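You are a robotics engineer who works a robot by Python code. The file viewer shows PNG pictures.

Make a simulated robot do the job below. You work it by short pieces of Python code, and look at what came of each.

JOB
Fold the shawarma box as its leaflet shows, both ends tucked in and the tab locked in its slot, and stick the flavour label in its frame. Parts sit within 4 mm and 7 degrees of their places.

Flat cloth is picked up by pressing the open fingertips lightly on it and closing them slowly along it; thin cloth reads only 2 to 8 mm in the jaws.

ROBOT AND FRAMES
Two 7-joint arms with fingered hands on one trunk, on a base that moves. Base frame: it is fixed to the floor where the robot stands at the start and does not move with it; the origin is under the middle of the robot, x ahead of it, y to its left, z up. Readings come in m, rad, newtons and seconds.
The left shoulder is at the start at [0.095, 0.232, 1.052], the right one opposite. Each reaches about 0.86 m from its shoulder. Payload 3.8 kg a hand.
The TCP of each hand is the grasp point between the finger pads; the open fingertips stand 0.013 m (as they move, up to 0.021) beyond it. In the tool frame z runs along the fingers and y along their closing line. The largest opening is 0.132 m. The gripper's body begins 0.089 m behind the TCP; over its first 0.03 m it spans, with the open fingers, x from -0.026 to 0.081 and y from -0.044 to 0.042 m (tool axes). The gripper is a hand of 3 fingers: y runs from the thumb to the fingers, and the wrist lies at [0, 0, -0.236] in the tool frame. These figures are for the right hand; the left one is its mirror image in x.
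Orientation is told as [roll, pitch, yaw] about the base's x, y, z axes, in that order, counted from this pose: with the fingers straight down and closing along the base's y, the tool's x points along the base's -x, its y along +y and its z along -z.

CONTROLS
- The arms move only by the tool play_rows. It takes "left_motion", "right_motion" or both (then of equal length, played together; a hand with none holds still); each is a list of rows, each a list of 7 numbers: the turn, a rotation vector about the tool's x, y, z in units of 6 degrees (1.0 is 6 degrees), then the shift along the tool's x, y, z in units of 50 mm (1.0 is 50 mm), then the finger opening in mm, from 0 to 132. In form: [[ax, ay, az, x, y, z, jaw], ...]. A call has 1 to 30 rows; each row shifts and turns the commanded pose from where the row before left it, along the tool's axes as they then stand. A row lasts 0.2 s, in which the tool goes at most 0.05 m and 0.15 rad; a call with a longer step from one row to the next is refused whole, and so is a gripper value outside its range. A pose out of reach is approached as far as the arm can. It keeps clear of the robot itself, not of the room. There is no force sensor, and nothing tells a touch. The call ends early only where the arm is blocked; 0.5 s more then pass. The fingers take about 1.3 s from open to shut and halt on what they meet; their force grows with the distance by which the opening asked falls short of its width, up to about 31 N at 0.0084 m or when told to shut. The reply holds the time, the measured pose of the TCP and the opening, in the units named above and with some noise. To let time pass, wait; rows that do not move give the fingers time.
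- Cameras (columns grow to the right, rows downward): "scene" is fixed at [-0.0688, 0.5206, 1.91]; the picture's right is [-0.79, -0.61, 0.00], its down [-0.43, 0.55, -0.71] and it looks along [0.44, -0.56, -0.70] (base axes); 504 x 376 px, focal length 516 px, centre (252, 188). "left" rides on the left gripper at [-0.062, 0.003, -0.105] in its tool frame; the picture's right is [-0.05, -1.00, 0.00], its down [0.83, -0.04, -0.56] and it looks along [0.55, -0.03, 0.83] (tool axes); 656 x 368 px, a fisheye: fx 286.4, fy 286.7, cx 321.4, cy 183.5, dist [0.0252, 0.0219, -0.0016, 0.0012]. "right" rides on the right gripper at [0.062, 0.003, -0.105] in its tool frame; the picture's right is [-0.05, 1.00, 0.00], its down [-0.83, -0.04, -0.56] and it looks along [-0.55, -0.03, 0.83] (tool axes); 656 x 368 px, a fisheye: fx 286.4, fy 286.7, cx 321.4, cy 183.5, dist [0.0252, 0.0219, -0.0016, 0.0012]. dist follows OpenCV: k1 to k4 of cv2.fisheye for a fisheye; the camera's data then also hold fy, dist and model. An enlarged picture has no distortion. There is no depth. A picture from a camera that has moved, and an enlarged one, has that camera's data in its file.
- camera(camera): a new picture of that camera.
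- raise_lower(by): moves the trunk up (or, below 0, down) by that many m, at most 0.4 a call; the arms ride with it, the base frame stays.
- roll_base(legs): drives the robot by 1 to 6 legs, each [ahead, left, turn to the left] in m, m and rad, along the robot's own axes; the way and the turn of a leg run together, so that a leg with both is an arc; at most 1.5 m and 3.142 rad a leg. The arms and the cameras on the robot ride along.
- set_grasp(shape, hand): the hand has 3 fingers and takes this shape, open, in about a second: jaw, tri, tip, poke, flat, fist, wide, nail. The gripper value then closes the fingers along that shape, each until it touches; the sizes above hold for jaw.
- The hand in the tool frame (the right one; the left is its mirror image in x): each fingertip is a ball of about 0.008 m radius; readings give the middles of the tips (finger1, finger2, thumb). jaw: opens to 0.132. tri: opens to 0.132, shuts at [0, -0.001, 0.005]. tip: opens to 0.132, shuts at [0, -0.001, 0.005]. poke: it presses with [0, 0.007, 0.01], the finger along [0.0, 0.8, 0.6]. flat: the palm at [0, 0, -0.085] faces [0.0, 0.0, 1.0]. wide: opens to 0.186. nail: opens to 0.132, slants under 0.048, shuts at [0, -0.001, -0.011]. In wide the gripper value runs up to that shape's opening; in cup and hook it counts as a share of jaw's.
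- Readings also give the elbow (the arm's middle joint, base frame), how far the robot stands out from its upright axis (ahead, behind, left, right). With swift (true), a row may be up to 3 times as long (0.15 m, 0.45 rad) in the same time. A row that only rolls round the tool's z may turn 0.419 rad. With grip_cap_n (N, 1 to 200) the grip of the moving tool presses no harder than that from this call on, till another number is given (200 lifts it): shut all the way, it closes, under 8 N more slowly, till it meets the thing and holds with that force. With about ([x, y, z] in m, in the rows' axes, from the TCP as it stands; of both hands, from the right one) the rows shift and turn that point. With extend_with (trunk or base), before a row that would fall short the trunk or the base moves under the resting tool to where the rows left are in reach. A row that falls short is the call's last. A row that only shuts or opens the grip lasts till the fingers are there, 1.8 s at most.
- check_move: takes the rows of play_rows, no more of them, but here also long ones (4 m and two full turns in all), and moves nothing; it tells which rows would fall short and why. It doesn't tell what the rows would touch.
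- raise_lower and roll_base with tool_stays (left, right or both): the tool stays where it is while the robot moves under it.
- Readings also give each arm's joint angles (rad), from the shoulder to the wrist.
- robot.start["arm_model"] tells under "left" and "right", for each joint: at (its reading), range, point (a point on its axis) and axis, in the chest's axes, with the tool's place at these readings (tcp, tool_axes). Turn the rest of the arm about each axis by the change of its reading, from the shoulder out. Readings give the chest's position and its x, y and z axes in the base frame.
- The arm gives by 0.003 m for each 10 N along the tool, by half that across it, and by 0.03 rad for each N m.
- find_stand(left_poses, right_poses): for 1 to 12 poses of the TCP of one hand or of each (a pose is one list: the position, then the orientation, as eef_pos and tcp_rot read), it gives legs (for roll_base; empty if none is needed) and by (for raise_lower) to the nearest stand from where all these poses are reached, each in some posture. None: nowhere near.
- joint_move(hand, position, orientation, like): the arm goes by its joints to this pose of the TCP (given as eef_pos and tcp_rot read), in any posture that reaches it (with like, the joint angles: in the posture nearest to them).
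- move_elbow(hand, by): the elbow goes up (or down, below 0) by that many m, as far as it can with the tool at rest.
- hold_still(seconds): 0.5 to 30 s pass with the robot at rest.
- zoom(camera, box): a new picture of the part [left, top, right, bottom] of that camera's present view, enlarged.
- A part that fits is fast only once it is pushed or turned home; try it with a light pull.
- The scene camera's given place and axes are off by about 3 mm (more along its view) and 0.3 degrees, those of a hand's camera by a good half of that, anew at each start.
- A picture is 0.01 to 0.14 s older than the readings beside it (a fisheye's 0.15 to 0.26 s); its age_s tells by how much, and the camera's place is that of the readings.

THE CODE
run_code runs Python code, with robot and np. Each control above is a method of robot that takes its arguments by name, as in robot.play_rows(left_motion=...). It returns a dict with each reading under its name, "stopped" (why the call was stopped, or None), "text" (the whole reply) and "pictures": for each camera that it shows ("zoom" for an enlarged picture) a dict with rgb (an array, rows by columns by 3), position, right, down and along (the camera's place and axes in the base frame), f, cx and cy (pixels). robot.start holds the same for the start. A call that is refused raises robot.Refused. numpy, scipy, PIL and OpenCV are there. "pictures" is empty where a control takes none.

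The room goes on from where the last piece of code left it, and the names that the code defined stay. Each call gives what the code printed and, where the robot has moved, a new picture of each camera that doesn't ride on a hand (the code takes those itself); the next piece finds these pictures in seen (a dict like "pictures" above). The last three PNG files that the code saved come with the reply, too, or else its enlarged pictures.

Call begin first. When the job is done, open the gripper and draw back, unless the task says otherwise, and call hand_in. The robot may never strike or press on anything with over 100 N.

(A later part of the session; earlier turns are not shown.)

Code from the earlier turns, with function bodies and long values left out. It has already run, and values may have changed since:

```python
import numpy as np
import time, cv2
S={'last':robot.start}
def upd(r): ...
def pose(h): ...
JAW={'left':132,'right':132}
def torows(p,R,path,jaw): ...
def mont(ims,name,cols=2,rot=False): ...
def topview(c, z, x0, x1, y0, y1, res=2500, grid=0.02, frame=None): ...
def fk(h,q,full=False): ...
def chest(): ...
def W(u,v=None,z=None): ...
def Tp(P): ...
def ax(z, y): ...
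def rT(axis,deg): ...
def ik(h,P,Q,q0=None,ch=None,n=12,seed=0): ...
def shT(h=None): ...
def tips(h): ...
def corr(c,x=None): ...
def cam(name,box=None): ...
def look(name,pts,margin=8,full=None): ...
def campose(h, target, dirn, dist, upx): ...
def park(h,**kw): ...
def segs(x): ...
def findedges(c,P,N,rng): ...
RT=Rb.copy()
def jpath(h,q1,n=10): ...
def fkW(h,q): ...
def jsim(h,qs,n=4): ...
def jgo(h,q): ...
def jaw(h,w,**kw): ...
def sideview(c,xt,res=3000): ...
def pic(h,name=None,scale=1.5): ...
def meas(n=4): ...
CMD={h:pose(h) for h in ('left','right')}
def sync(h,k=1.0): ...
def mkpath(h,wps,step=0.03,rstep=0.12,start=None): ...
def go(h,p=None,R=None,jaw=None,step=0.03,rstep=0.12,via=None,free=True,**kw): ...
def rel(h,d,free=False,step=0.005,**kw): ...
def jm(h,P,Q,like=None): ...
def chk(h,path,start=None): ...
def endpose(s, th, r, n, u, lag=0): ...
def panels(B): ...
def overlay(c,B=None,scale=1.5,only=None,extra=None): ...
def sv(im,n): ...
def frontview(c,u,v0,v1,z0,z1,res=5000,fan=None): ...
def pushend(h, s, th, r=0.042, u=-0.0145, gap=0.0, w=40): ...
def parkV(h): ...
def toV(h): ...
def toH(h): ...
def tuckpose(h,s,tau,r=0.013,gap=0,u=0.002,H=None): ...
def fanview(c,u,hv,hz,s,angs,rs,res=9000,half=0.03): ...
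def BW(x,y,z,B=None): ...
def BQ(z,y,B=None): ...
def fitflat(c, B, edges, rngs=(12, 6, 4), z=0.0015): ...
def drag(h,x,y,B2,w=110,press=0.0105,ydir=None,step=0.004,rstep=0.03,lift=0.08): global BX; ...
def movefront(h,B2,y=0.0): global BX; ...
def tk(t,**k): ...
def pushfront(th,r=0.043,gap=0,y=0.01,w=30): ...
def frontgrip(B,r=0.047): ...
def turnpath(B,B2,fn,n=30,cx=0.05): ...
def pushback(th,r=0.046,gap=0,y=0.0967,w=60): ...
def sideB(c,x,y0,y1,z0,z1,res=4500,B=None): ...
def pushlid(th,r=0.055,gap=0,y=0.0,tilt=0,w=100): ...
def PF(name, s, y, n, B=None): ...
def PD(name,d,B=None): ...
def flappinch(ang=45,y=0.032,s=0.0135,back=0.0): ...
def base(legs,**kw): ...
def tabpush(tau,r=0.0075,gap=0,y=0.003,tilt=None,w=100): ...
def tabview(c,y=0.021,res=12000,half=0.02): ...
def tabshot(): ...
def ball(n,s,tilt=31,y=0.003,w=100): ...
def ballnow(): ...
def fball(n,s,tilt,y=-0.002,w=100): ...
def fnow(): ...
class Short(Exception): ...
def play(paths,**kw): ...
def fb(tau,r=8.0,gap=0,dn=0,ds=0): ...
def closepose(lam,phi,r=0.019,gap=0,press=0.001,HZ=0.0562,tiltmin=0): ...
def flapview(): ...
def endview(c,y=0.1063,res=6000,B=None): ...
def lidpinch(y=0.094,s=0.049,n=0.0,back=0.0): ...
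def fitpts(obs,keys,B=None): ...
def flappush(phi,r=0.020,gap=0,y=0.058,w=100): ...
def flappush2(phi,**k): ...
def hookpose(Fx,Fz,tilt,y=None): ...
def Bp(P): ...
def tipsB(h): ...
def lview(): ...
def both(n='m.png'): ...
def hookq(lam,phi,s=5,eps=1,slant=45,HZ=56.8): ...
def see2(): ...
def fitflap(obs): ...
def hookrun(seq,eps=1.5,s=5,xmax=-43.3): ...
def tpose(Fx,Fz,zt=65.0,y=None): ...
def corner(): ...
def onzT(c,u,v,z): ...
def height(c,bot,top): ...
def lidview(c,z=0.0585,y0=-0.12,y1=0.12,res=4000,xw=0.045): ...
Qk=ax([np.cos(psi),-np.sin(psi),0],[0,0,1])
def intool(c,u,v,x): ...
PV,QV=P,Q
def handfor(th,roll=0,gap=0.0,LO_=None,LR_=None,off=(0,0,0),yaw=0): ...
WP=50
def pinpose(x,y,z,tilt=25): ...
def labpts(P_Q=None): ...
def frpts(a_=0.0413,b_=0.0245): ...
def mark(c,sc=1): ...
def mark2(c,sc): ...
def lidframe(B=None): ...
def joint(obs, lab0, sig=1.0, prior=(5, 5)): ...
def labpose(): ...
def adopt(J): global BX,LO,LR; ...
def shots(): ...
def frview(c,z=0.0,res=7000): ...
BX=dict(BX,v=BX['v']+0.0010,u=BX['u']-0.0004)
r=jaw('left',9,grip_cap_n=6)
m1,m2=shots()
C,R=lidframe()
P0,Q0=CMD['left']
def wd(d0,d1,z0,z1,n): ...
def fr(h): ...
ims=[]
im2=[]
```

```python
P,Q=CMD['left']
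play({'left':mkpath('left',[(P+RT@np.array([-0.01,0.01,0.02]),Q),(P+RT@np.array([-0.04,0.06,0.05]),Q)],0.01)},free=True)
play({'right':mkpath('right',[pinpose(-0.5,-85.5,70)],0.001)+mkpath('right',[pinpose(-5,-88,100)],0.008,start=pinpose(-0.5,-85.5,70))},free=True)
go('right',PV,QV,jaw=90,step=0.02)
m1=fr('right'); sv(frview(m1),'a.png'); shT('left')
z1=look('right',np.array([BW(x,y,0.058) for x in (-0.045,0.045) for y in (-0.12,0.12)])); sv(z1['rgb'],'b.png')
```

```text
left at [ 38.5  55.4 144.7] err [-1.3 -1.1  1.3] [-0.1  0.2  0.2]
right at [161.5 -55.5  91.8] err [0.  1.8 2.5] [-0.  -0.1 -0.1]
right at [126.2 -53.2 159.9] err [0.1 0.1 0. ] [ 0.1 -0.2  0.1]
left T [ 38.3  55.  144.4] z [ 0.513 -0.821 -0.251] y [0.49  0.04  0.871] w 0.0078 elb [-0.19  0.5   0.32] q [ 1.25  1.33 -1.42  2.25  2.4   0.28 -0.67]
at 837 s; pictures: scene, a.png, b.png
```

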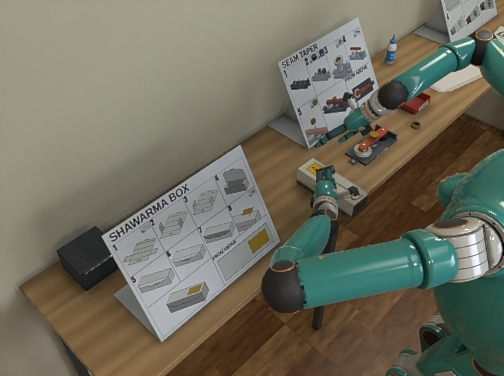

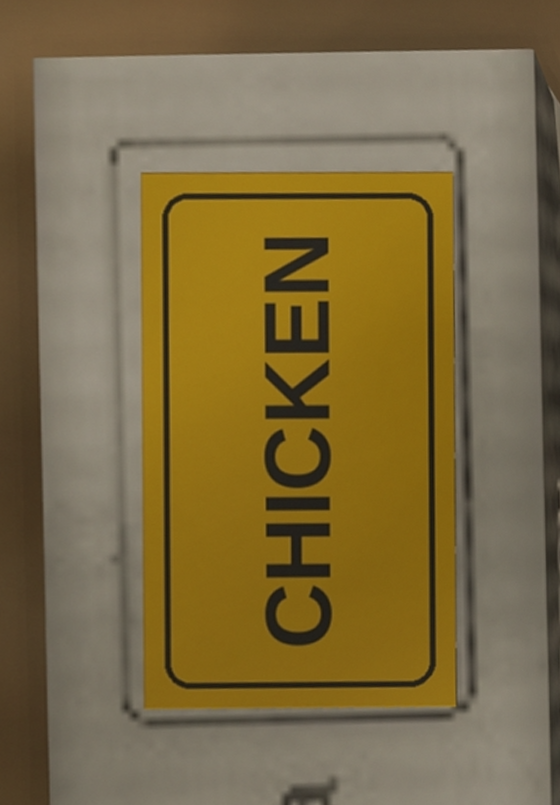

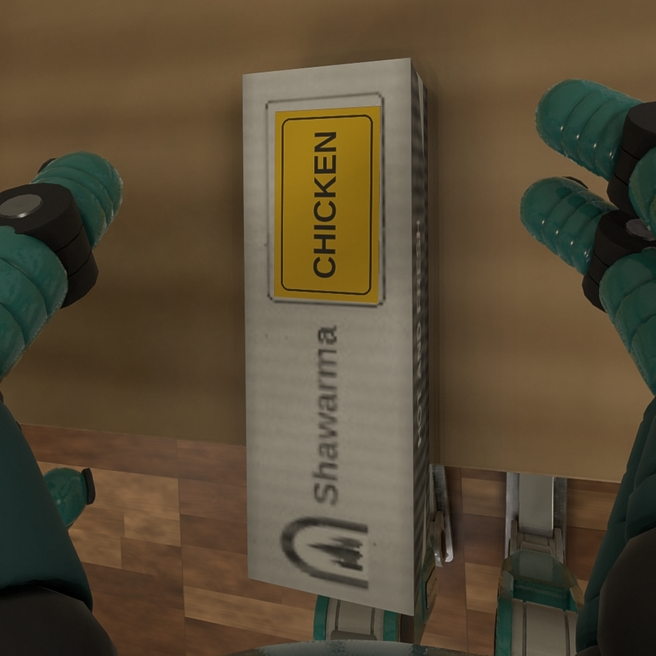

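```python
BX=fitpts([(z1,1,'l',0,106.3,(247,578)),(z1,1,'l',70.1,106.3,(415,615)),(z1,1,'l',70.1,-106.3,(411,58)),(z1,1,'l',0,-106.3,(243,74))],['u','v','yaw'],BX)
go('right',*pinpose(-1,-52,85),jaw=WP,step=0.02,via=[pinpose(-5,-60,120)])
for y in (-52,-27,-76):
    play({'right':mkpath('right',[pinpose(-1,y,75),pinpose(-1,y,69)],0.006)},free=False,quiet=True)
    play({'right':mkpath('right',[pinpose(-1,y,62.3)],0.0015)},free=False); print(tipsB('right')[2],S['last']['right_fingertips'][2])
    upd(robot.hold_still(seconds=2.0))
    play({'right':mkpath('right',[pinpose(-1,y,68)],0.001)+mkpath('right',[pinpose(-1,y,75)],0.004,start=pinpose(-1,y,68))},free=False,quiet=True)
play({'right':mkpath('right',[pinpose(-8,-80,100)],0.01)},free=True)
go('right',PV,QV,jaw=90,step=0.02)
m1=fr('right'); sv(frview(m1),'a.png')
```

```text
{'u': 0.0739, 'v': -0.0182, 'yaw': 87.9814} [ 4.  -2.6 -0.7 -0.2 -0.9  0.2  2.   1.6]
right at [126.4 -53.4  73.9] err [ 1.7  0.1 -0.4] [ 0.2 -0.1  0.2]
right at [125.6 -53.4  53.9] err [0.9 0.1 2.3] [-0.1  0.   0.1]
[0.3, -53.3, 64.9] [0.0005, -0.0351, 0.0042]
right at [ 99.5 -53.   53.5] err [-0.2 -0.3  1.9] [ 0.2 -0.1  0.1]
[-0.4, -26.3, 64.1] [-0.0004, -0.0348, 0.0046]
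right at [148.4 -55.7  54.9] err [-0.3 -1.4  3.3] [ 0.1 -0.1  0.1]
[-0.9, -75.5, 65.4] [-0.0001, -0.0352, 0.0049]
right at [152.6 -62.9  89.3] err [ 0.1 -1.4  0. ] [-0.1  0.1  0.2]
right at [124.2 -54.  159.2] err [-1.9 -0.6 -0.7] [-0.2  0.1 -0.3]
at 861 s; pictures: scene, a.png
```

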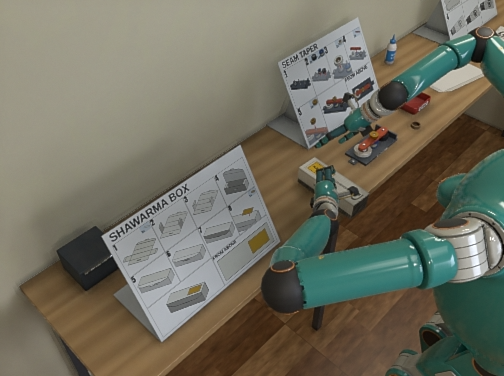

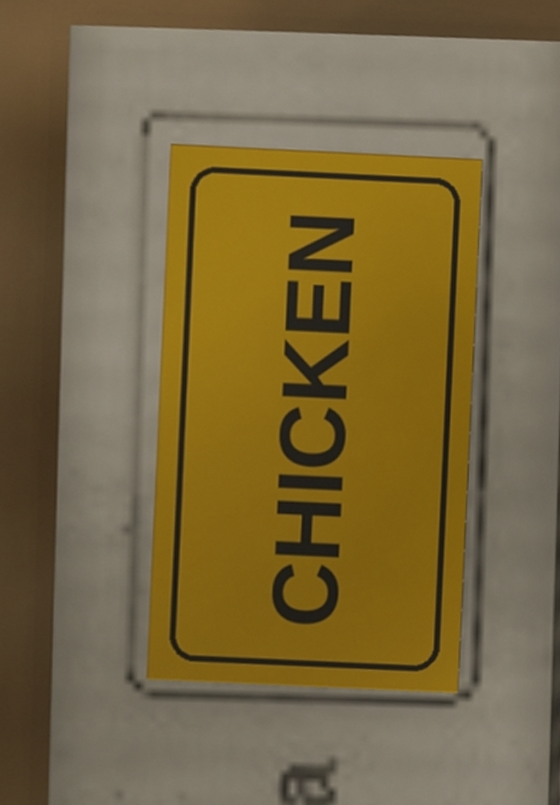

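```python
def refit(px):
    global BX
    BX=fitpts([(z1,1,'l',0,106.3,px[0]),(z1,1,'l',70.1,106.3,px[1]),(z1,1,'l',70.1,-106.3,px[2]),(z1,1,'l',0,-106.3,px[3])],['u','v','yaw'],BX)
BX=dict(BX,yaw=BX['yaw']-2.0,v=BX['v']-0.001,u=BX['u']+0.002)
z1=look('right',np.array([BW(x,y,0.058) for x in (-0.045,0.045) for y in (-0.12,0.12)])); sv(overlay(z1,BX,scale=1,only=['l']),'a.png')
Qp=ax([0.35,-0.5,-0.8],[0.55,-0.7,0.7]); print(np.round(RT.T@Qp,2))
def lpress(z): return BW(0.0,0.03,z/1000)-Qp@np.array([0,0,0.005]),Qp
jaw('left',0,grip_cap_n=6)
pl=mkpath('left',[(W(0.03,0.03,0.13),Qp),lpress(85)],0.015,0.1); chk('left',pl+mkpath('left',[lpress(65)],start=pl[-1]))
```

```text
[[ 0.8   0.49  0.35]
 [ 0.6  -0.63 -0.5 ]
 [-0.03  0.61 -0.8 ]]
['every row is in reach', 'left fingertips at the last pose, as now bent (base frame): [[0.375, -0.499, 0.869], [0.396, -0.487, 0.868], [0.382, -0.487, 0.865]]']
at 862 s; pictures: scene, a.png
```

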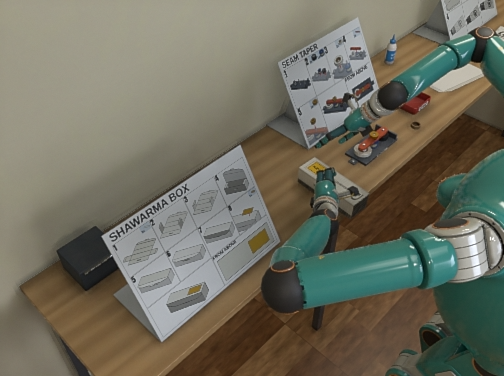

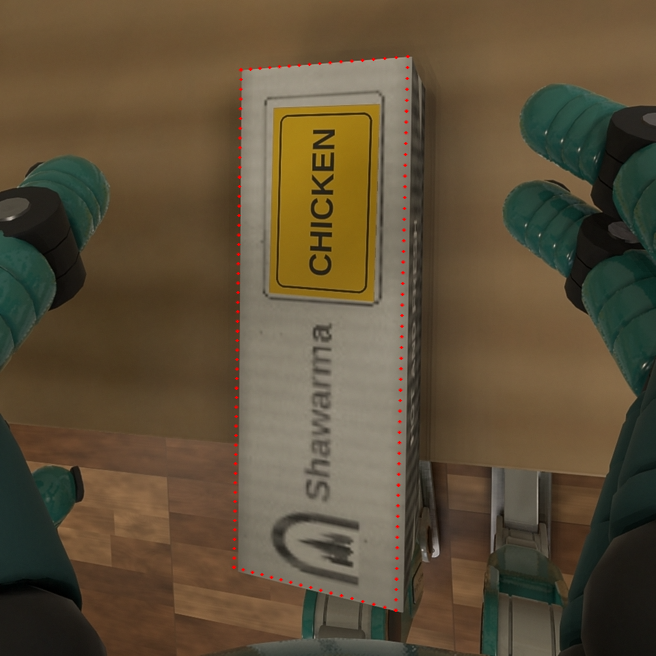

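```python
go('right',*pinpose(-1,-55,85),jaw=WP,step=0.02,via=[pinpose(-5,-60,120)])
play({'left':pl},free=True)
play({'left':mkpath('left',[lpress(72)],0.004)+mkpath('left',[lpress(64.5)],0.0015,start=lpress(72))},free=False); print(tipsB('left'))
play({'right':mkpath('right',[pinpose(-1,-55,70)],0.005)+mkpath('right',[pinpose(-1,-55,64.3)],0.0015,start=pinpose(-1,-55,70))},free=False); print(tipsB('right')[2])
ims=[frview(fr('right'),res=5000)]
for d in (4,8):
    play({'right':mkpath('right',[pinpose(-1+d*0.3,-55-d,64.3)],0.001)},free=False); print(tipsB('right')[2])
    ims.append(frview(fr('right'),res=5000))
mont(ims,'a.png',cols=3)
```

```text
right at [127.3 -56.8  74.9] err [-1.2 -0.3  0.6] [ 0.1 -0.2 -0.1]
left at [ 43.8 -15.7  88.2] err [-0.5 -1.1 -0.8] [-0.   0.1 -0. ]
left at [ 42.9 -15.7  69.9] err [-1.4 -1.1  1.4] [-0.2 -0.1  0. ]
[[-12.1, 37.8, 69.3], [4.5, 20.0, 68.0], [2.0, 33.9, 67.2]]
right at [129.4 -55.6  55. ] err [0.9 0.9 1.4] [ 0.2 -0.2 -0.2]
[0.3, -56.2, 65.6]
right at [133.  -55.5  56.7] err [0.4 0.1 3.1] [ 0.2 -0.2 -0.1]
[0.7, -59.8, 67.3]
right at [136.1 -54.7  55. ] err [-0.5 -0.   1.4] [ 0.2 -0.2 -0.1]
[1.8, -62.8, 65.6]
at 874 s; pictures: scene, a.png
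```

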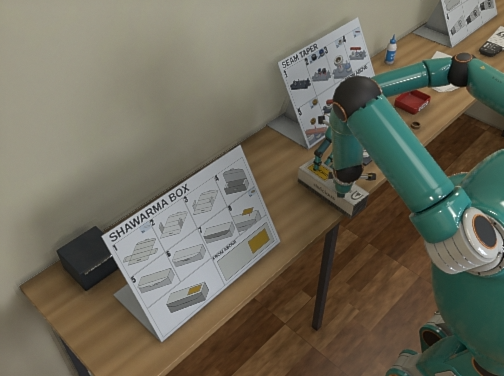

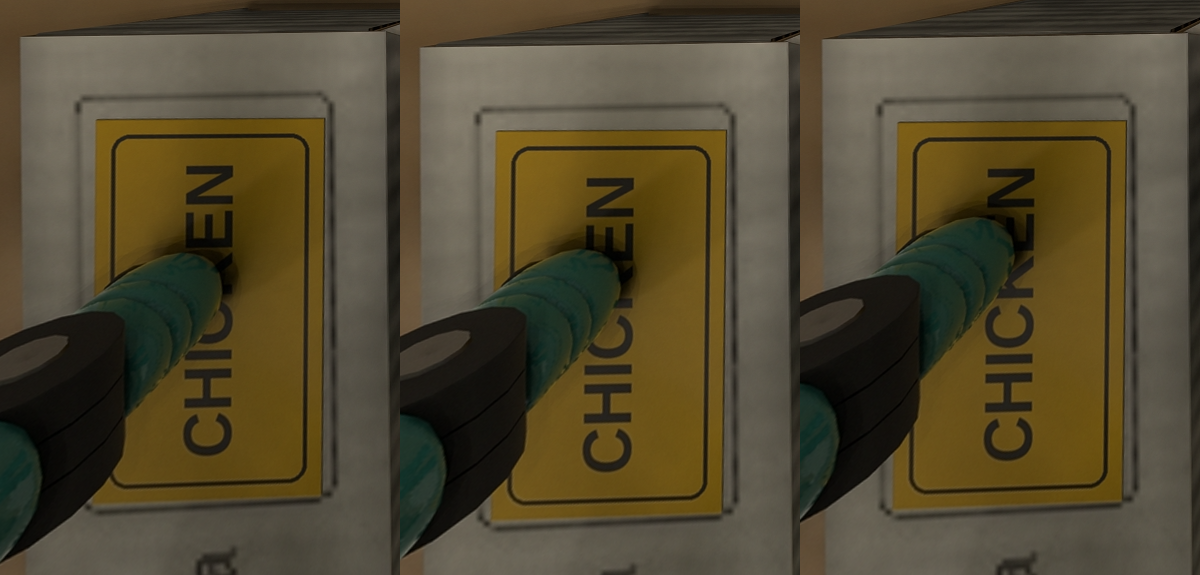

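```python
play({'right':mkpath('right',[pinpose(1.4,-63,72)],0.003)},free=False,quiet=True)
for x,y in [(-1,-52),(12,-78),(-13,-78),(-13,-25),(12,-25)]:
    play({'right':mkpath('right',[pinpose(x,y,72)],0.012)+mkpath('right',[pinpose(x,y,61)],0.002,start=pinpose(x,y,72))},free=False); print(tipsB('right')[2])
    upd(robot.hold_still(seconds=1.5))
    play({'right':mkpath('right',[pinpose(x,y,72)],0.003)},free=False,quiet=True)
play({'right':mkpath('right',[pinpose(-8,-80,100)],0.01)},free=True)
play({'left':mkpath('left',[lpress(70)],0.001)+mkpath('left',[lpress(90),(W(0.0,0.08,0.15),Qp)],0.012,start=lpress(70))},free=True)
go('right',PV,QV,jaw=90,step=0.02)
m1=fr('right'); sv(frview(m1),'a.png')
z1=look('right',np.array([BW(x,y,0.058) for x in (-0.045,0.045) for y in (-0.12,0.12)])); sv(z1['rgb'],'b.png')
```

```text
right at [127.1 -55.1  53.4] err [1.6 1.2 3.1] [ 0.5 -0.3 -0.1]
[1.2, -53.3, 65.0]
right at [151.7 -44.8  53.7] err [-0.6  0.3  3.4] [ 0.5 -0.3 -0.3]
[13.7, -77.6, 64.9]
right at [149.8 -70.3  54.1] err [-0.8 -0.2  3.8] [ 0.5 -0.3 -0.2]
[-12.7, -77.5, 65.6]
right at [ 98.6 -66.8  53.8] err [ 0.9 -0.5  3.5] [ 0.5 -0.4 -0.1]
[-13.3, -25.6, 65.5]
right at [100.2 -42.   53. ] err [ 0.8 -0.6  2.7] [ 0.5 -0.3 -0.2]
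[12.1, -25.7, 64.8]
right at [152.  -63.9  89.8] err [-0.9  1.3  0.5] [ 0.1 -0.2 -0.1]
!! ['left hand out of reach, approached as far as the arm can: row 14 (row 14: joint 3, 5 at its end (1 is at the shoulder); short by 0.01 m and 0.017 rad)']
left at [ 21.4  36.  125.5] err [ 21.4 -44.  -24.5] [-0.3  0.1 -0.4]
Traceback (most recent call last):
  File "code169", line 8, in <module>
    play({'left':mkpath('left',[lpress(70)],0.001)+mkpath('left',[lpress(90),(W(0.0,0.08,0.15),Qp)],0.012,start=lpress(70))},free=True)
    ~~~~^^^^^^^^^^^^^^^^^^^^^^^^^^^^^^^^^^^^^^^^^^^^^^^^^^^^^^^^^^^^^^^^^^^^^^^^^^^^^^^^^^^^^^^^^^^^^^^^^^^^^^^^^^^^^^^^^^^^^^^^^^^^^^^
  File "code78", line 6, in play
    if not ok: raise Short()
               ^^^^^^^^^^^^^
Short
at 904 s; pictures: scene
```

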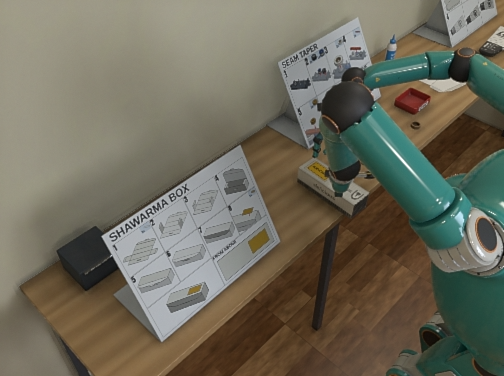

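```python
shT('left')
Qm=ax([0.51,-0.82,-0.25],[0.49,0.04,0.87])
pl=mkpath('left',[(W(0.03,0.045,0.14),Qm),(W(0.0,0.12,0.15),ax([1,-0.8,0],[0,0,1]))],0.015,0.1)
rows=torows(*CMD['left'],pl,JAW['left']); t=robot.check_move(left_motion=rows)['text']; print(t[:400])
if t.startswith('every'):
    play({'left':pl},free=True); shT('left')
    go('right',PV,QV,jaw=90,step=0.02)
    m1=fr('right'); sv(frview(m1),'a.png')
    z1=look('right',np.array([BW(x,y,0.058) for x in (-0.045,0.045) for y in (-0.12,0.12)])); sv(z1['rgb'],'b.png')
```

```text
left T [ 21.4  36.  125.5] z [ 0.344 -0.503 -0.793] y [ 0.488 -0.626  0.608] w 0.0 elb [-0.12  0.28  0.57] q [ 2.57  0.76 -2.57  2.23  2.85  0.26 -0.56]
every row is in reach
left fingertips at the last pose, as now bent (base frame): [[0.349, -0.363, 0.953], [0.366, -0.346, 0.953], [0.356, -0.353, 0.946]]
left at [ -2.3 115.  147. ] err [-2.3 -5.  -3. ] [-0.2  0.3 -0.2]
left T [ -2.3 115.  147. ] z [ 0.779 -0.627 -0.003] y [0.006 0.003 1.   ] w 0.0 elb [-0.16  0.49  0.35] q [ 1.55  1.29 -2.17  2.43  1.97  1.2  -0.86]
right at [126.3 -53.4 159.2] err [ 0.2 -0.1 -0.7] [-0.1 -0.1  0.1]
at 909 s; pictures: scene, a.png, b.png
```

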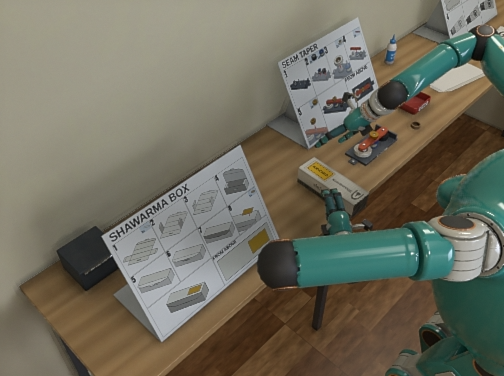

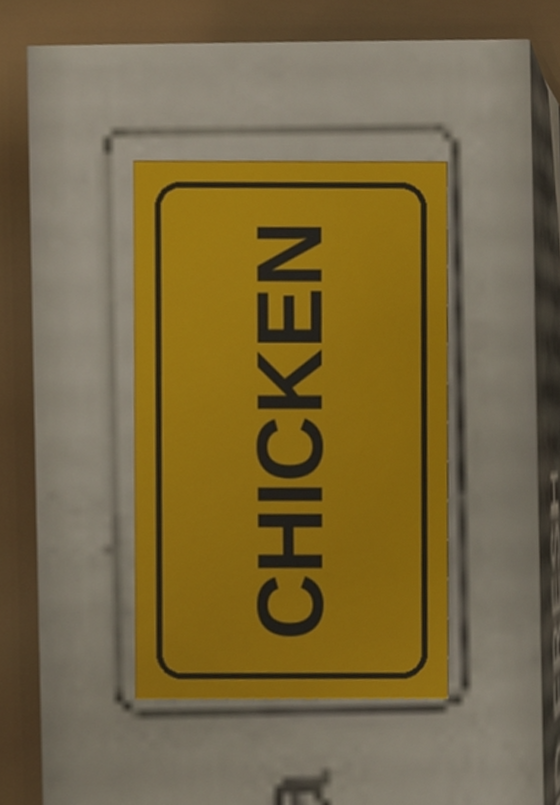

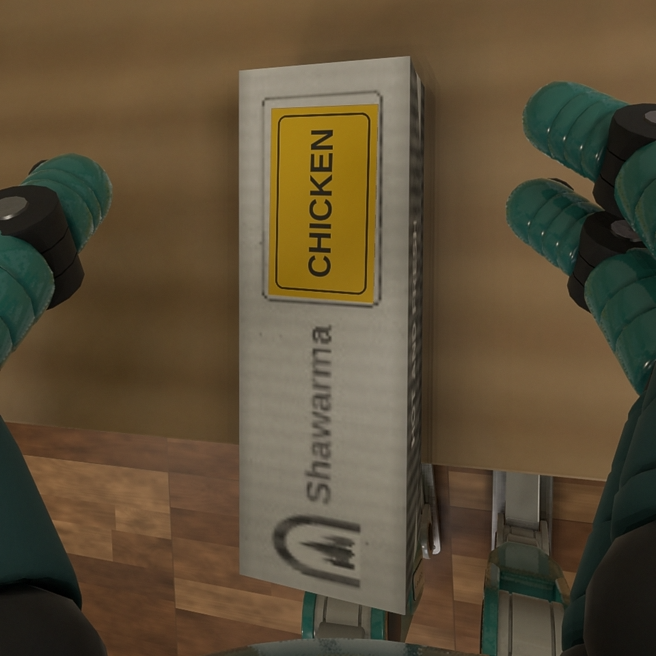

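```python
refit([(240,574),(405,615),(410,56),(239,70)])
pl=mkpath('left',[(W(0.01,0.16,0.16),Qk),(W(0.01,0.22,0.17),Qk)],0.015,0.1); t=robot.check_move(left_motion=torows(*CMD['left'],pl,0))['text']; print(t[:300])
if t.startswith('every'): play({'left':pl},free=True); shT('left')
Qa=BQ([0,0,-1],[-1,0,0]); GZ2=0.042
Pg=BW(-0.0008,0,GZ2)
Qb=rT([0,0,1],-BX['yaw'])@Qa; Pb=W(0.061,0,GZ2)
up=np.array([0,0,1.0])
p1=mkpath('right',[(Pg+0.06*up,Qa)],0.02); p2=mkpath('right',[(Pg,Qa),(Pg+0.005*up,Qa),(Pb+0.005*up,Qb),(Pb,Qb),(Pb+0.08*up,Qb)],0.03,0.14,start=p1[-1])
print(len(p1),len(p2)); chk('right',p1+p2)
```

```text
{'u': 0.0756, 'v': -0.0216, 'yaw': 87.0528} [ 1.1 -1.6 -0.3 -1.1 -0.8  0.8  2.8  2. ]
every row is in reach
left fingertips at the last pose, as now bent (base frame): [[0.368, -0.261, 0.973], [0.388, -0.249, 0.973], [0.377, -0.254, 0.966]]
left at [ 10.9 218.7 169.4] err [ 0.9 -1.3 -0.6] [-0.1 -0.1 -0.1]
left T [ 10.9 218.7 169.4] z [ 0.642 -0.767  0.002] y [-0.001  0.002  1.   ] w 0.0 elb [-0.27  0.54  0.4 ] q [ 1.57  1.69 -2.14  2.21  1.29  0.87 -0.1 ]
6 18
['every row is in reach', 'right fingertips at the last pose, as now bent (base frame): [[0.349, -0.48, 0.919], [0.351, -0.457, 0.919], [0.456, -0.48, 0.919]]']
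at 911 s; pictures: scene
```

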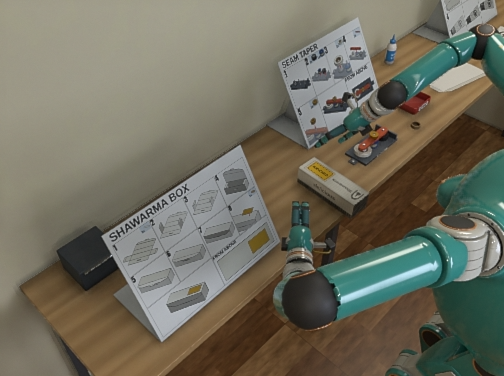

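```python
JAW['right']=96; play({'right':p1},free=True)
go('right',Pg,Qa,step=0.008,free=False); print(tipsB('right'))
cr=pic('right','a.png')
s4=look('scene',np.array([BW(x,y,z) for x in (-0.06,0.06) for y in (-0.115,0.115) for z in (0,0.08)])); sv(cv2.resize(s4['rgb'],None,fx=1.5,fy=1.5,interpolation=cv2.INTER_CUBIC),'b.png')
```

```text
right at [ 76.8 -22.2 102.5] err [1.3 0.1 0.5] [-0.2  0.2  0.2]
right at [ 77.3 -21.8  41.3] err [ 1.7  0.6 -0.7] [0.1 0.1 0.1]
[[-56.5, -13.6, 36.2], [-54.9, 10.1, 36.7], [57.0, -1.2, 37.6]]
at 915 s; pictures: scene, a.png, b.png
```

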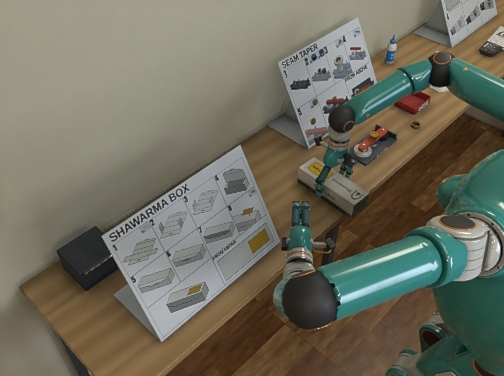

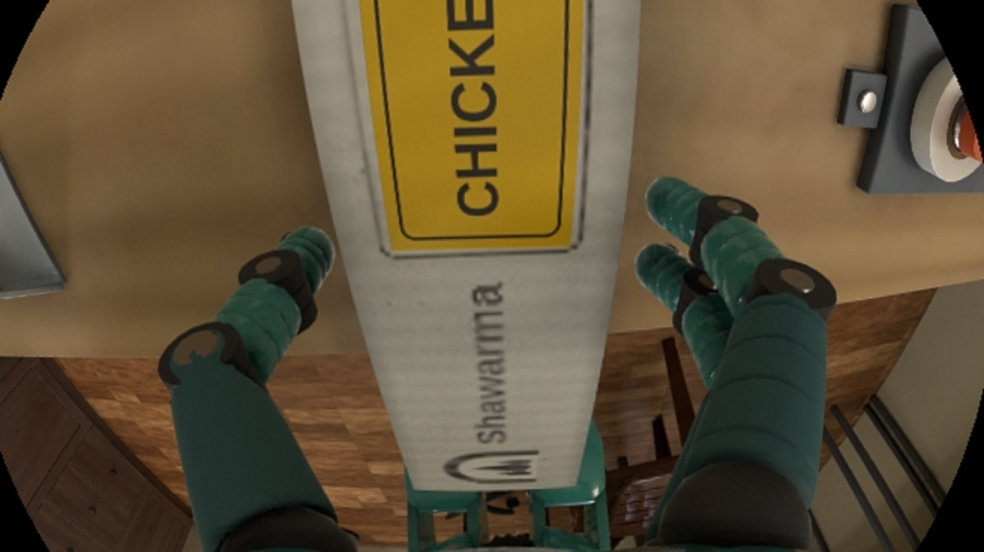

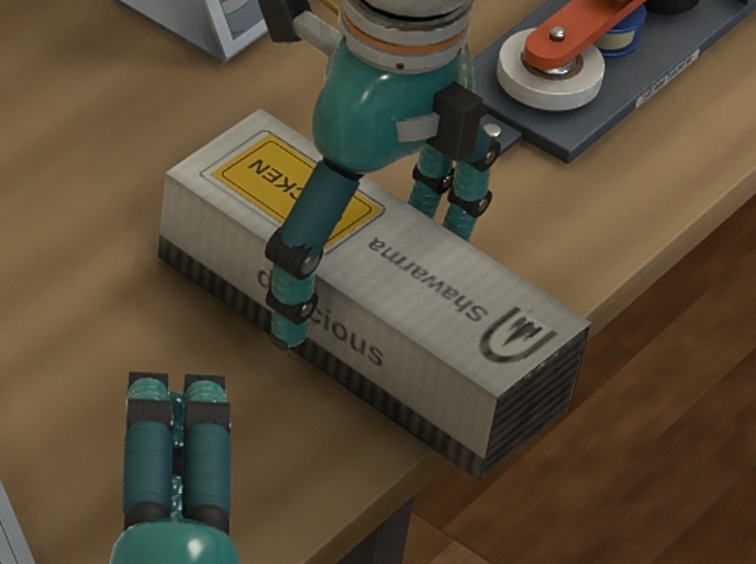

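```python
jaw('right',78,grip_cap_n=10)
r=jaw('right',0,grip_cap_n=10); print(r['right_gripper_width'],tipsB('right'))
upd(robot.hold_still(seconds=1.0))
go('right',Pg+0.007*up,Qa,step=0.002,free=False)
cr=pic('right','a.png')
go('right',Pb+0.007*up,Qb,step=0.01,rstep=0.06,free=False)
go('right',Pb+0.0*up,Qb,step=0.0015,free=False); print(S['last']['right_gripper_width'])
s4=look('scene',np.array([W(u,v,z) for u in (0.0,0.12) for v in (-0.125,0.125) for z in (0,0.08)])); sv(cv2.resize(s4['rgb'],None,fx=1.5,fy=1.5,interpolation=cv2.INTER_CUBIC),'b.png')
```

```text
0.0655 [[-41.2, -13.2, 36.6], [-40.9, 10.0, 35.4], [42.0, -2.2, 37.1]]
right at [ 76.6 -21.9  48. ] err [ 1.   0.5 -1. ] [ 0.1 -0.1  0.1]
right at [61.9 -0.4 50.3] err [ 0.9 -0.4  1.3] [-0.  -0.2 -0. ]
right at [61.3 -0.9 41.9] err [ 0.3 -0.9 -0.1] [-0.  -0.2 -0.1]
0.0655
at 926 s; pictures: scene, a.png, b.png
```

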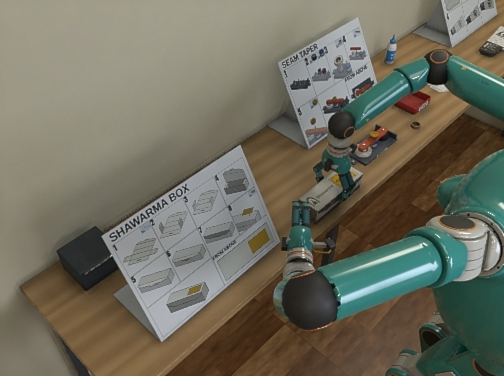

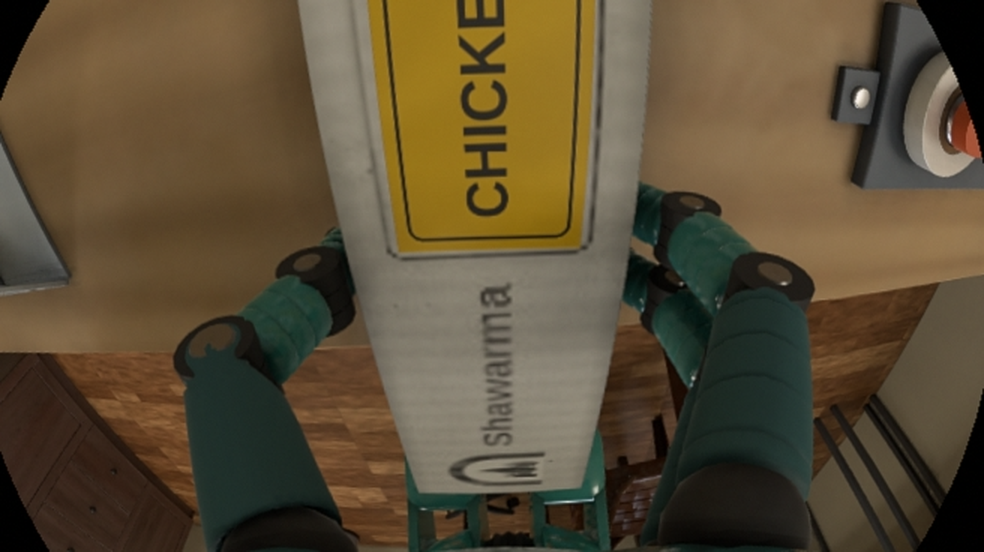

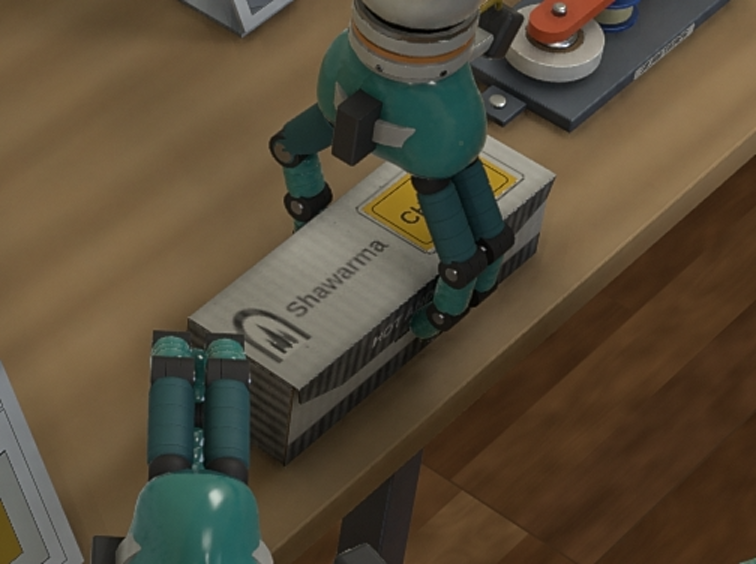

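```python
for w in (71,77,96): jaw('right',w,grip_cap_n=10)
go('right',Pb+0.09*up,Qb,step=0.01)
BX=dict(BX,u=0.0618,v=0.0,yaw=0.0)
upd(robot.hold_still(seconds=30)); upd(robot.hold_still(seconds=30))
s4=look('scene',np.array([W(u,v,z) for u in (0.01,0.11) for v in (-0.115,0.115) for z in (0,0.06)])); sv(cv2.resize(s4['rgb'],None,fx=2,fy=2,interpolation=cv2.INTER_CUBIC),'b.png')
cl=pic('left','a.png')
P,Q=campose('right',np.array([0.028,0,0.03]),[1,0,-0.6],0.26,[0,-0.3,1]); print(Tp(P),np.round(RT.T@Q,2))
P,Q=campose('right',np.array([0.028,0,0.03]),[1,0.3,-0.7],0.26,[0.3,-1,0]); print(Tp(P),np.round(RT.T@Q,2)); chk('right',mkpath('right',[(P,Q)]))
```

```text
right at [ 62.7  -0.1 131.5] err [ 1.7 -0.1 -0.5] [-0.  -0.2 -0.1]
[-0.0875 -0.0027  0.106 ] [[-0.07 -0.2   0.98]
 [-0.26 -0.94 -0.21]
 [ 0.96 -0.27  0.01]]
[-0.0805 -0.0391  0.1064] [[-0.19 -0.56  0.81]
 [-0.93 -0.17 -0.33]
 [ 0.32 -0.81 -0.48]]
["right hand would fall short: row 8, 9 (row 8: the arm would meet the robot's body; short by 0.017 m and 0.122 rad; the last pose is in reach with the trunk moved by -0.2 m; with extend_with the robot looks for a place from which the rows are in reach)", 'right fingertips at the last pose, as now bent (base frame): [[0.227, -0.517, 0.864], [0.233, -0.495, 0.856], [0.293, -0.493, 0.952]]']
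at 990 s; pictures: scene, b.png, a.png
```

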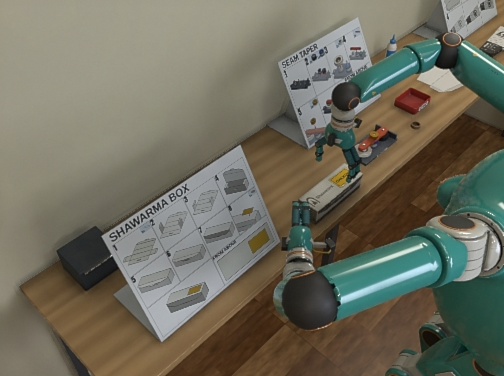

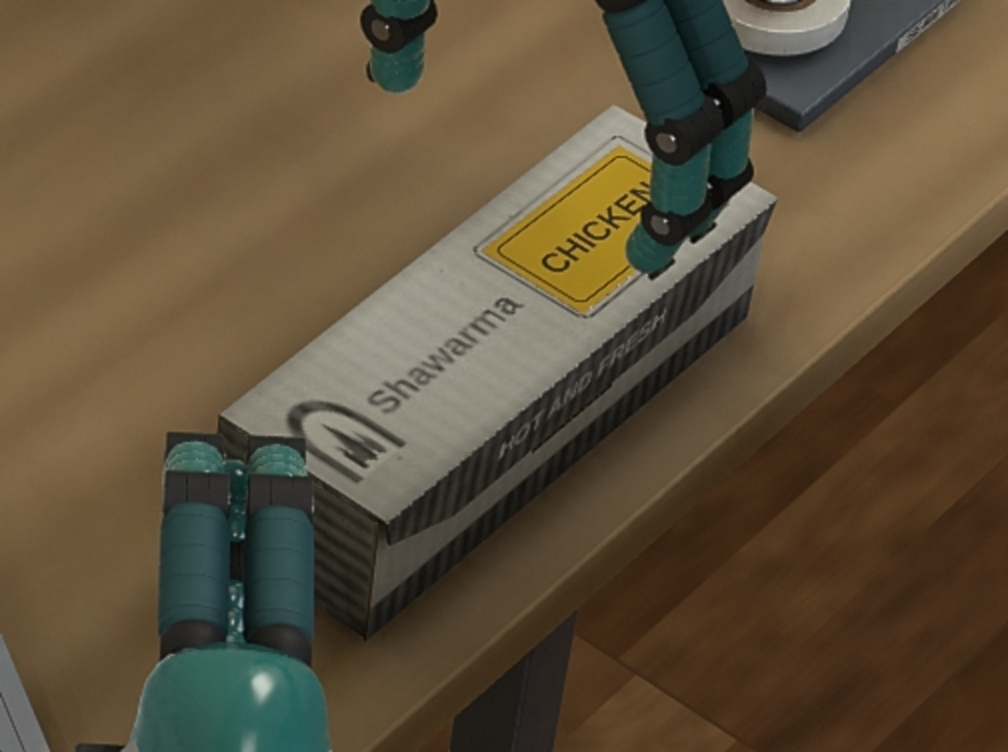

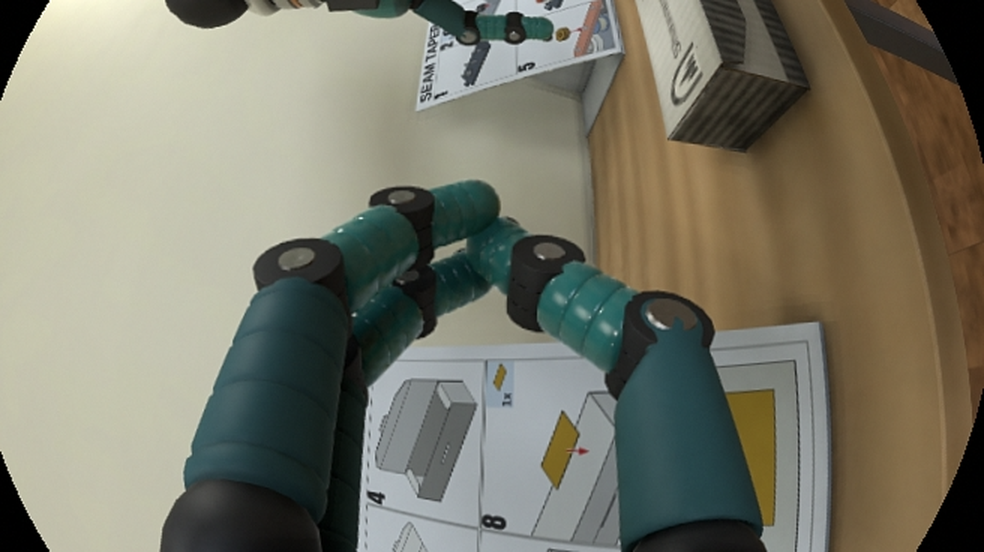

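```python
go('right',W(0.015,-0.15,0.14),Qb,step=0.02)
e1=look('right',np.array([BW(x,-0.106,z) for x in (-0.045,0.04) for z in (0,0.06)]+[BW(-0.036,0.03,0.03)]))
e2=look('left',np.array([BW(x,0.106,z) for x in (-0.04,0.04) for z in (0,0.06)]+[BW(-0.036,-0.03,0.03)]))
sv(e1['rgb'],'a.png'); sv(e2['rgb'],'b.png')
```

```text
right at [  14.6 -150.5  140.6] err [-0.4 -0.5  0.6] [ 0.1 -0.2 -0.1]
at 992 s; pictures: scene, a.png, b.png
```

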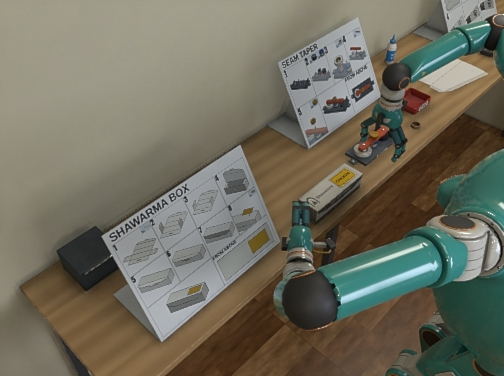

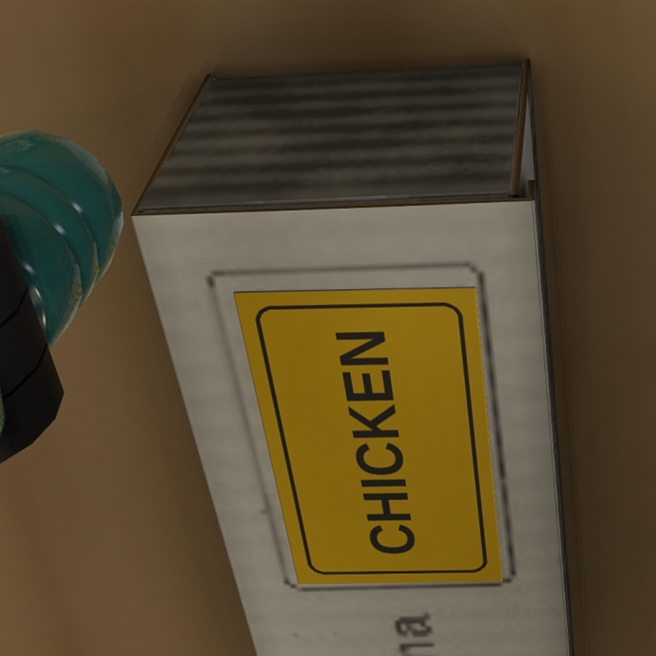

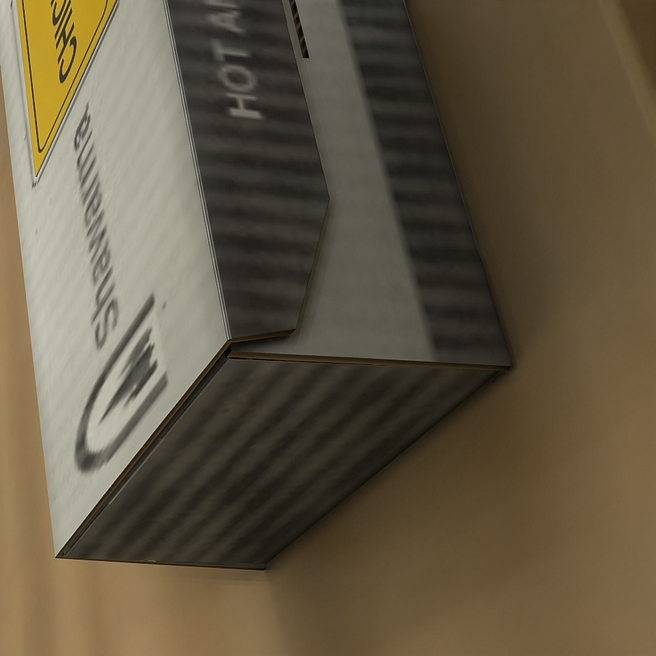

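```python
o1=[(e1,1,'b',0,-106.3,(209,75)),(e1,1,'l',0,-106.3,(135,213)),(e1,1,'p',0,-106.3,(532,199)),(e1,1,'f',0,106.3,(527,60)),(e1,1,'f',56.6,106.3,(514,196)),(e1,1,'p',14,-102.5,(532,181))]
o2=[(e2,1,'p',0,106.3,(231,344)),(e2,1,'p',14,102.5,(296,331)),(e2,1,'p',28.3,67,(329,201)),(e2,1,'f',56.6,-106.3,(230,355)),(e2,1,'f',0,-106.3,(512,366)),(e2,1,'l',0,106.3,(58,557)),(e2,1,'b',0,106.3,(266,569))]
Ba=fitpts(o1,['u','v','z','yaw','b','f','p'],BX); Bb=fitpts(o2,['u','v','z','yaw','b','f','l','p'],BX)
mont([overlay(e1,dict(Ba,eR=90),scale=1,only=['eR','l','p']),overlay(e2,dict(Bb,eL=90),scale=1,only=['eL','l','p','slot'])],'a.png')
go('right',W(0.0,-0.20,0.24),ax([0.25,0,-1],[-0.5,-1,0]),step=0.025)
jaw('left',60,grip_cap_n=10)
go('left',W(0.0,0.235,0.22),Qk,step=0.02)
upd(robot.hold_still(seconds=20)); shT('left'); shT('right')
s4=look('scene',np.array([W(u,v,z) for u in (0.01,0.11) for v in (-0.115,0.115) for z in (0,0.06)])); sv(cv2.resize(s4['rgb'],None,fx=2,fy=2,interpolation=cv2.INTER_CUBIC),'b.png')
```

```text
{'u': 0.0624, 'v': 0.0017, 'z': 0.0013, 'yaw': -0.4383, 'b': 90.6158, 'f': 90.5337, 'p': 93.34} [ 0.5 -0.2 -0.4  0.2  0.2  0.6 -0.2  1.2 -0.  -0.4 -0.1 -1.8]
{'u': 0.0624, 'v': 0.0045, 'z': -0.0019, 'yaw': -0.1088, 'b': 89.5606, 'f': 91.3842, 'l': 89.4904, 'p': 91.619} [-1.  -2.6 -0.2  0.2  3.8  0.8 -0.2 -0.2  0.2  0.3  0.5  0.9 -0.4 -0.7]
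right at [  -0.2 -200.8  239.6] err [-0.2 -0.8 -0.4] [ 0.2 -0.2  0.1]
left at [ -2.4 234.2 218.3] err [-2.4 -0.8 -1.7] [-0.1 -0.1 -0.1]
left T [ -2.1 234.1 218. ] z [ 0.642 -0.767  0.003] y [-0.002  0.002  1.   ] w 0.0596 elb [-0.32  0.55  0.43] q [ 1.65  1.89 -2.09  2.29  1.16  0.75  0.09]
right T [  -0.  -200.5  239.3] z [ 0.245  0.003 -0.969] y [-0.424 -0.899 -0.11 ] w 0.0957 elb [-0.18 -0.47  0.48] q [ 2.12  1.42 -1.48  2.22 -1.41  1.41  0.15]
at 1017 s; pictures: scene, a.png, b.png
```

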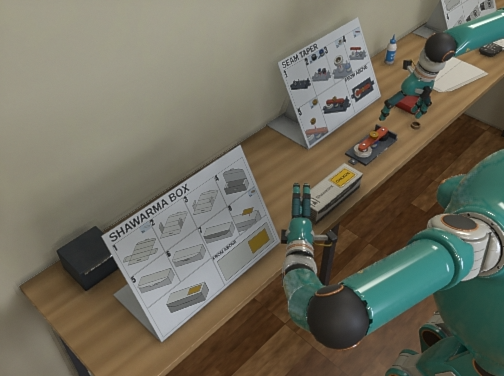

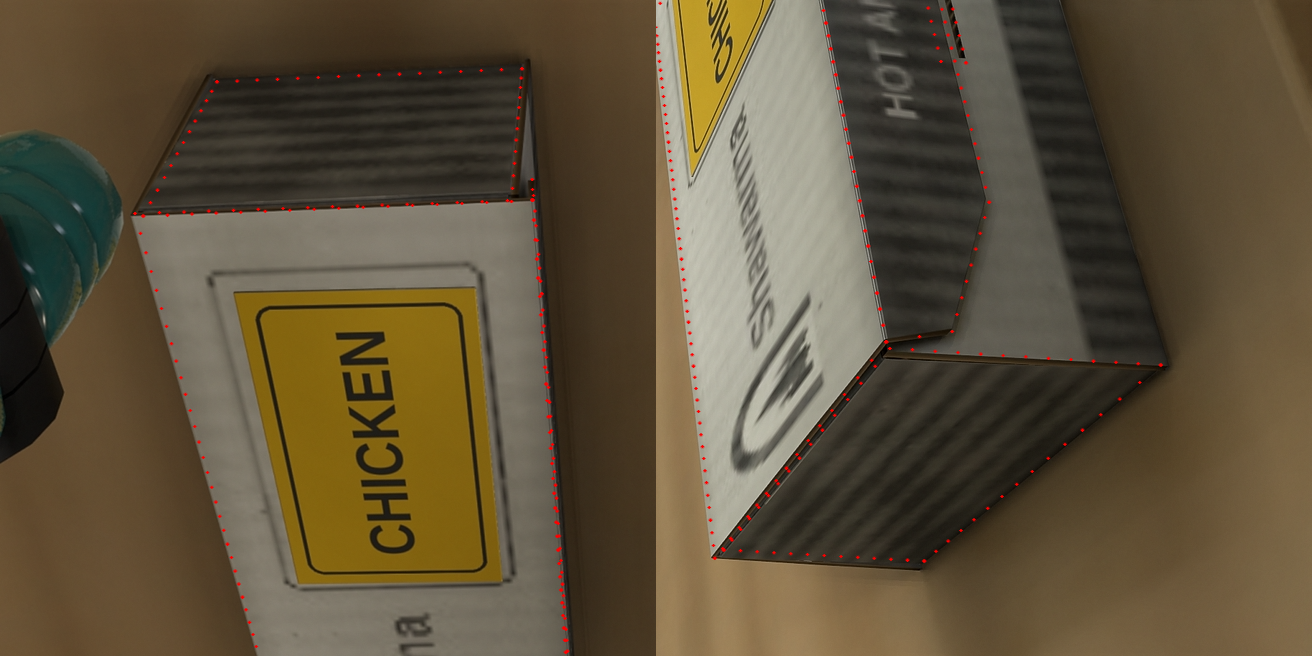

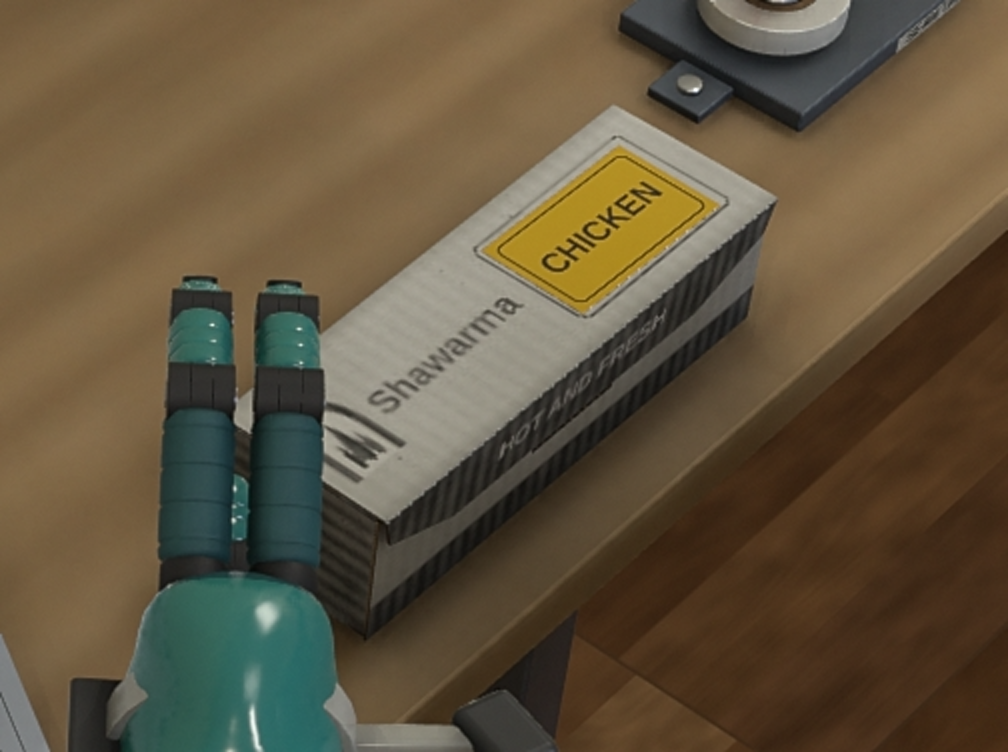

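```python
a=robot.start['pictures']['scene']['rgb']; b=cam('scene')['rgb']
d=np.clip(np.abs(a.astype(int)-b.astype(int))*3,0,255).astype(np.uint8)
mont([a,b,d],'a.png',cols=3)
```

```text
at 1017 s; pictures: a.png
```

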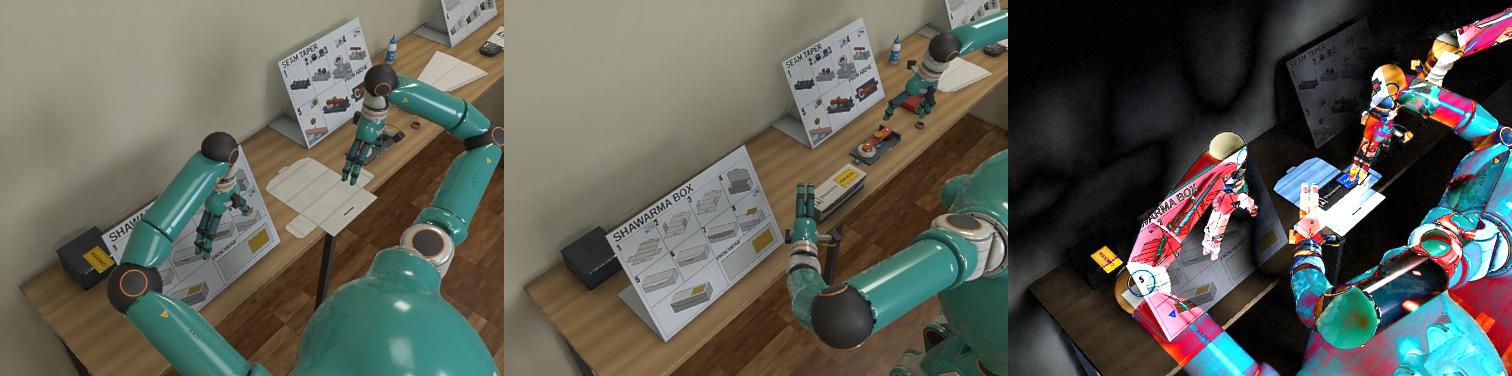

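Request:
hand_in()

```text
Handed in.
```

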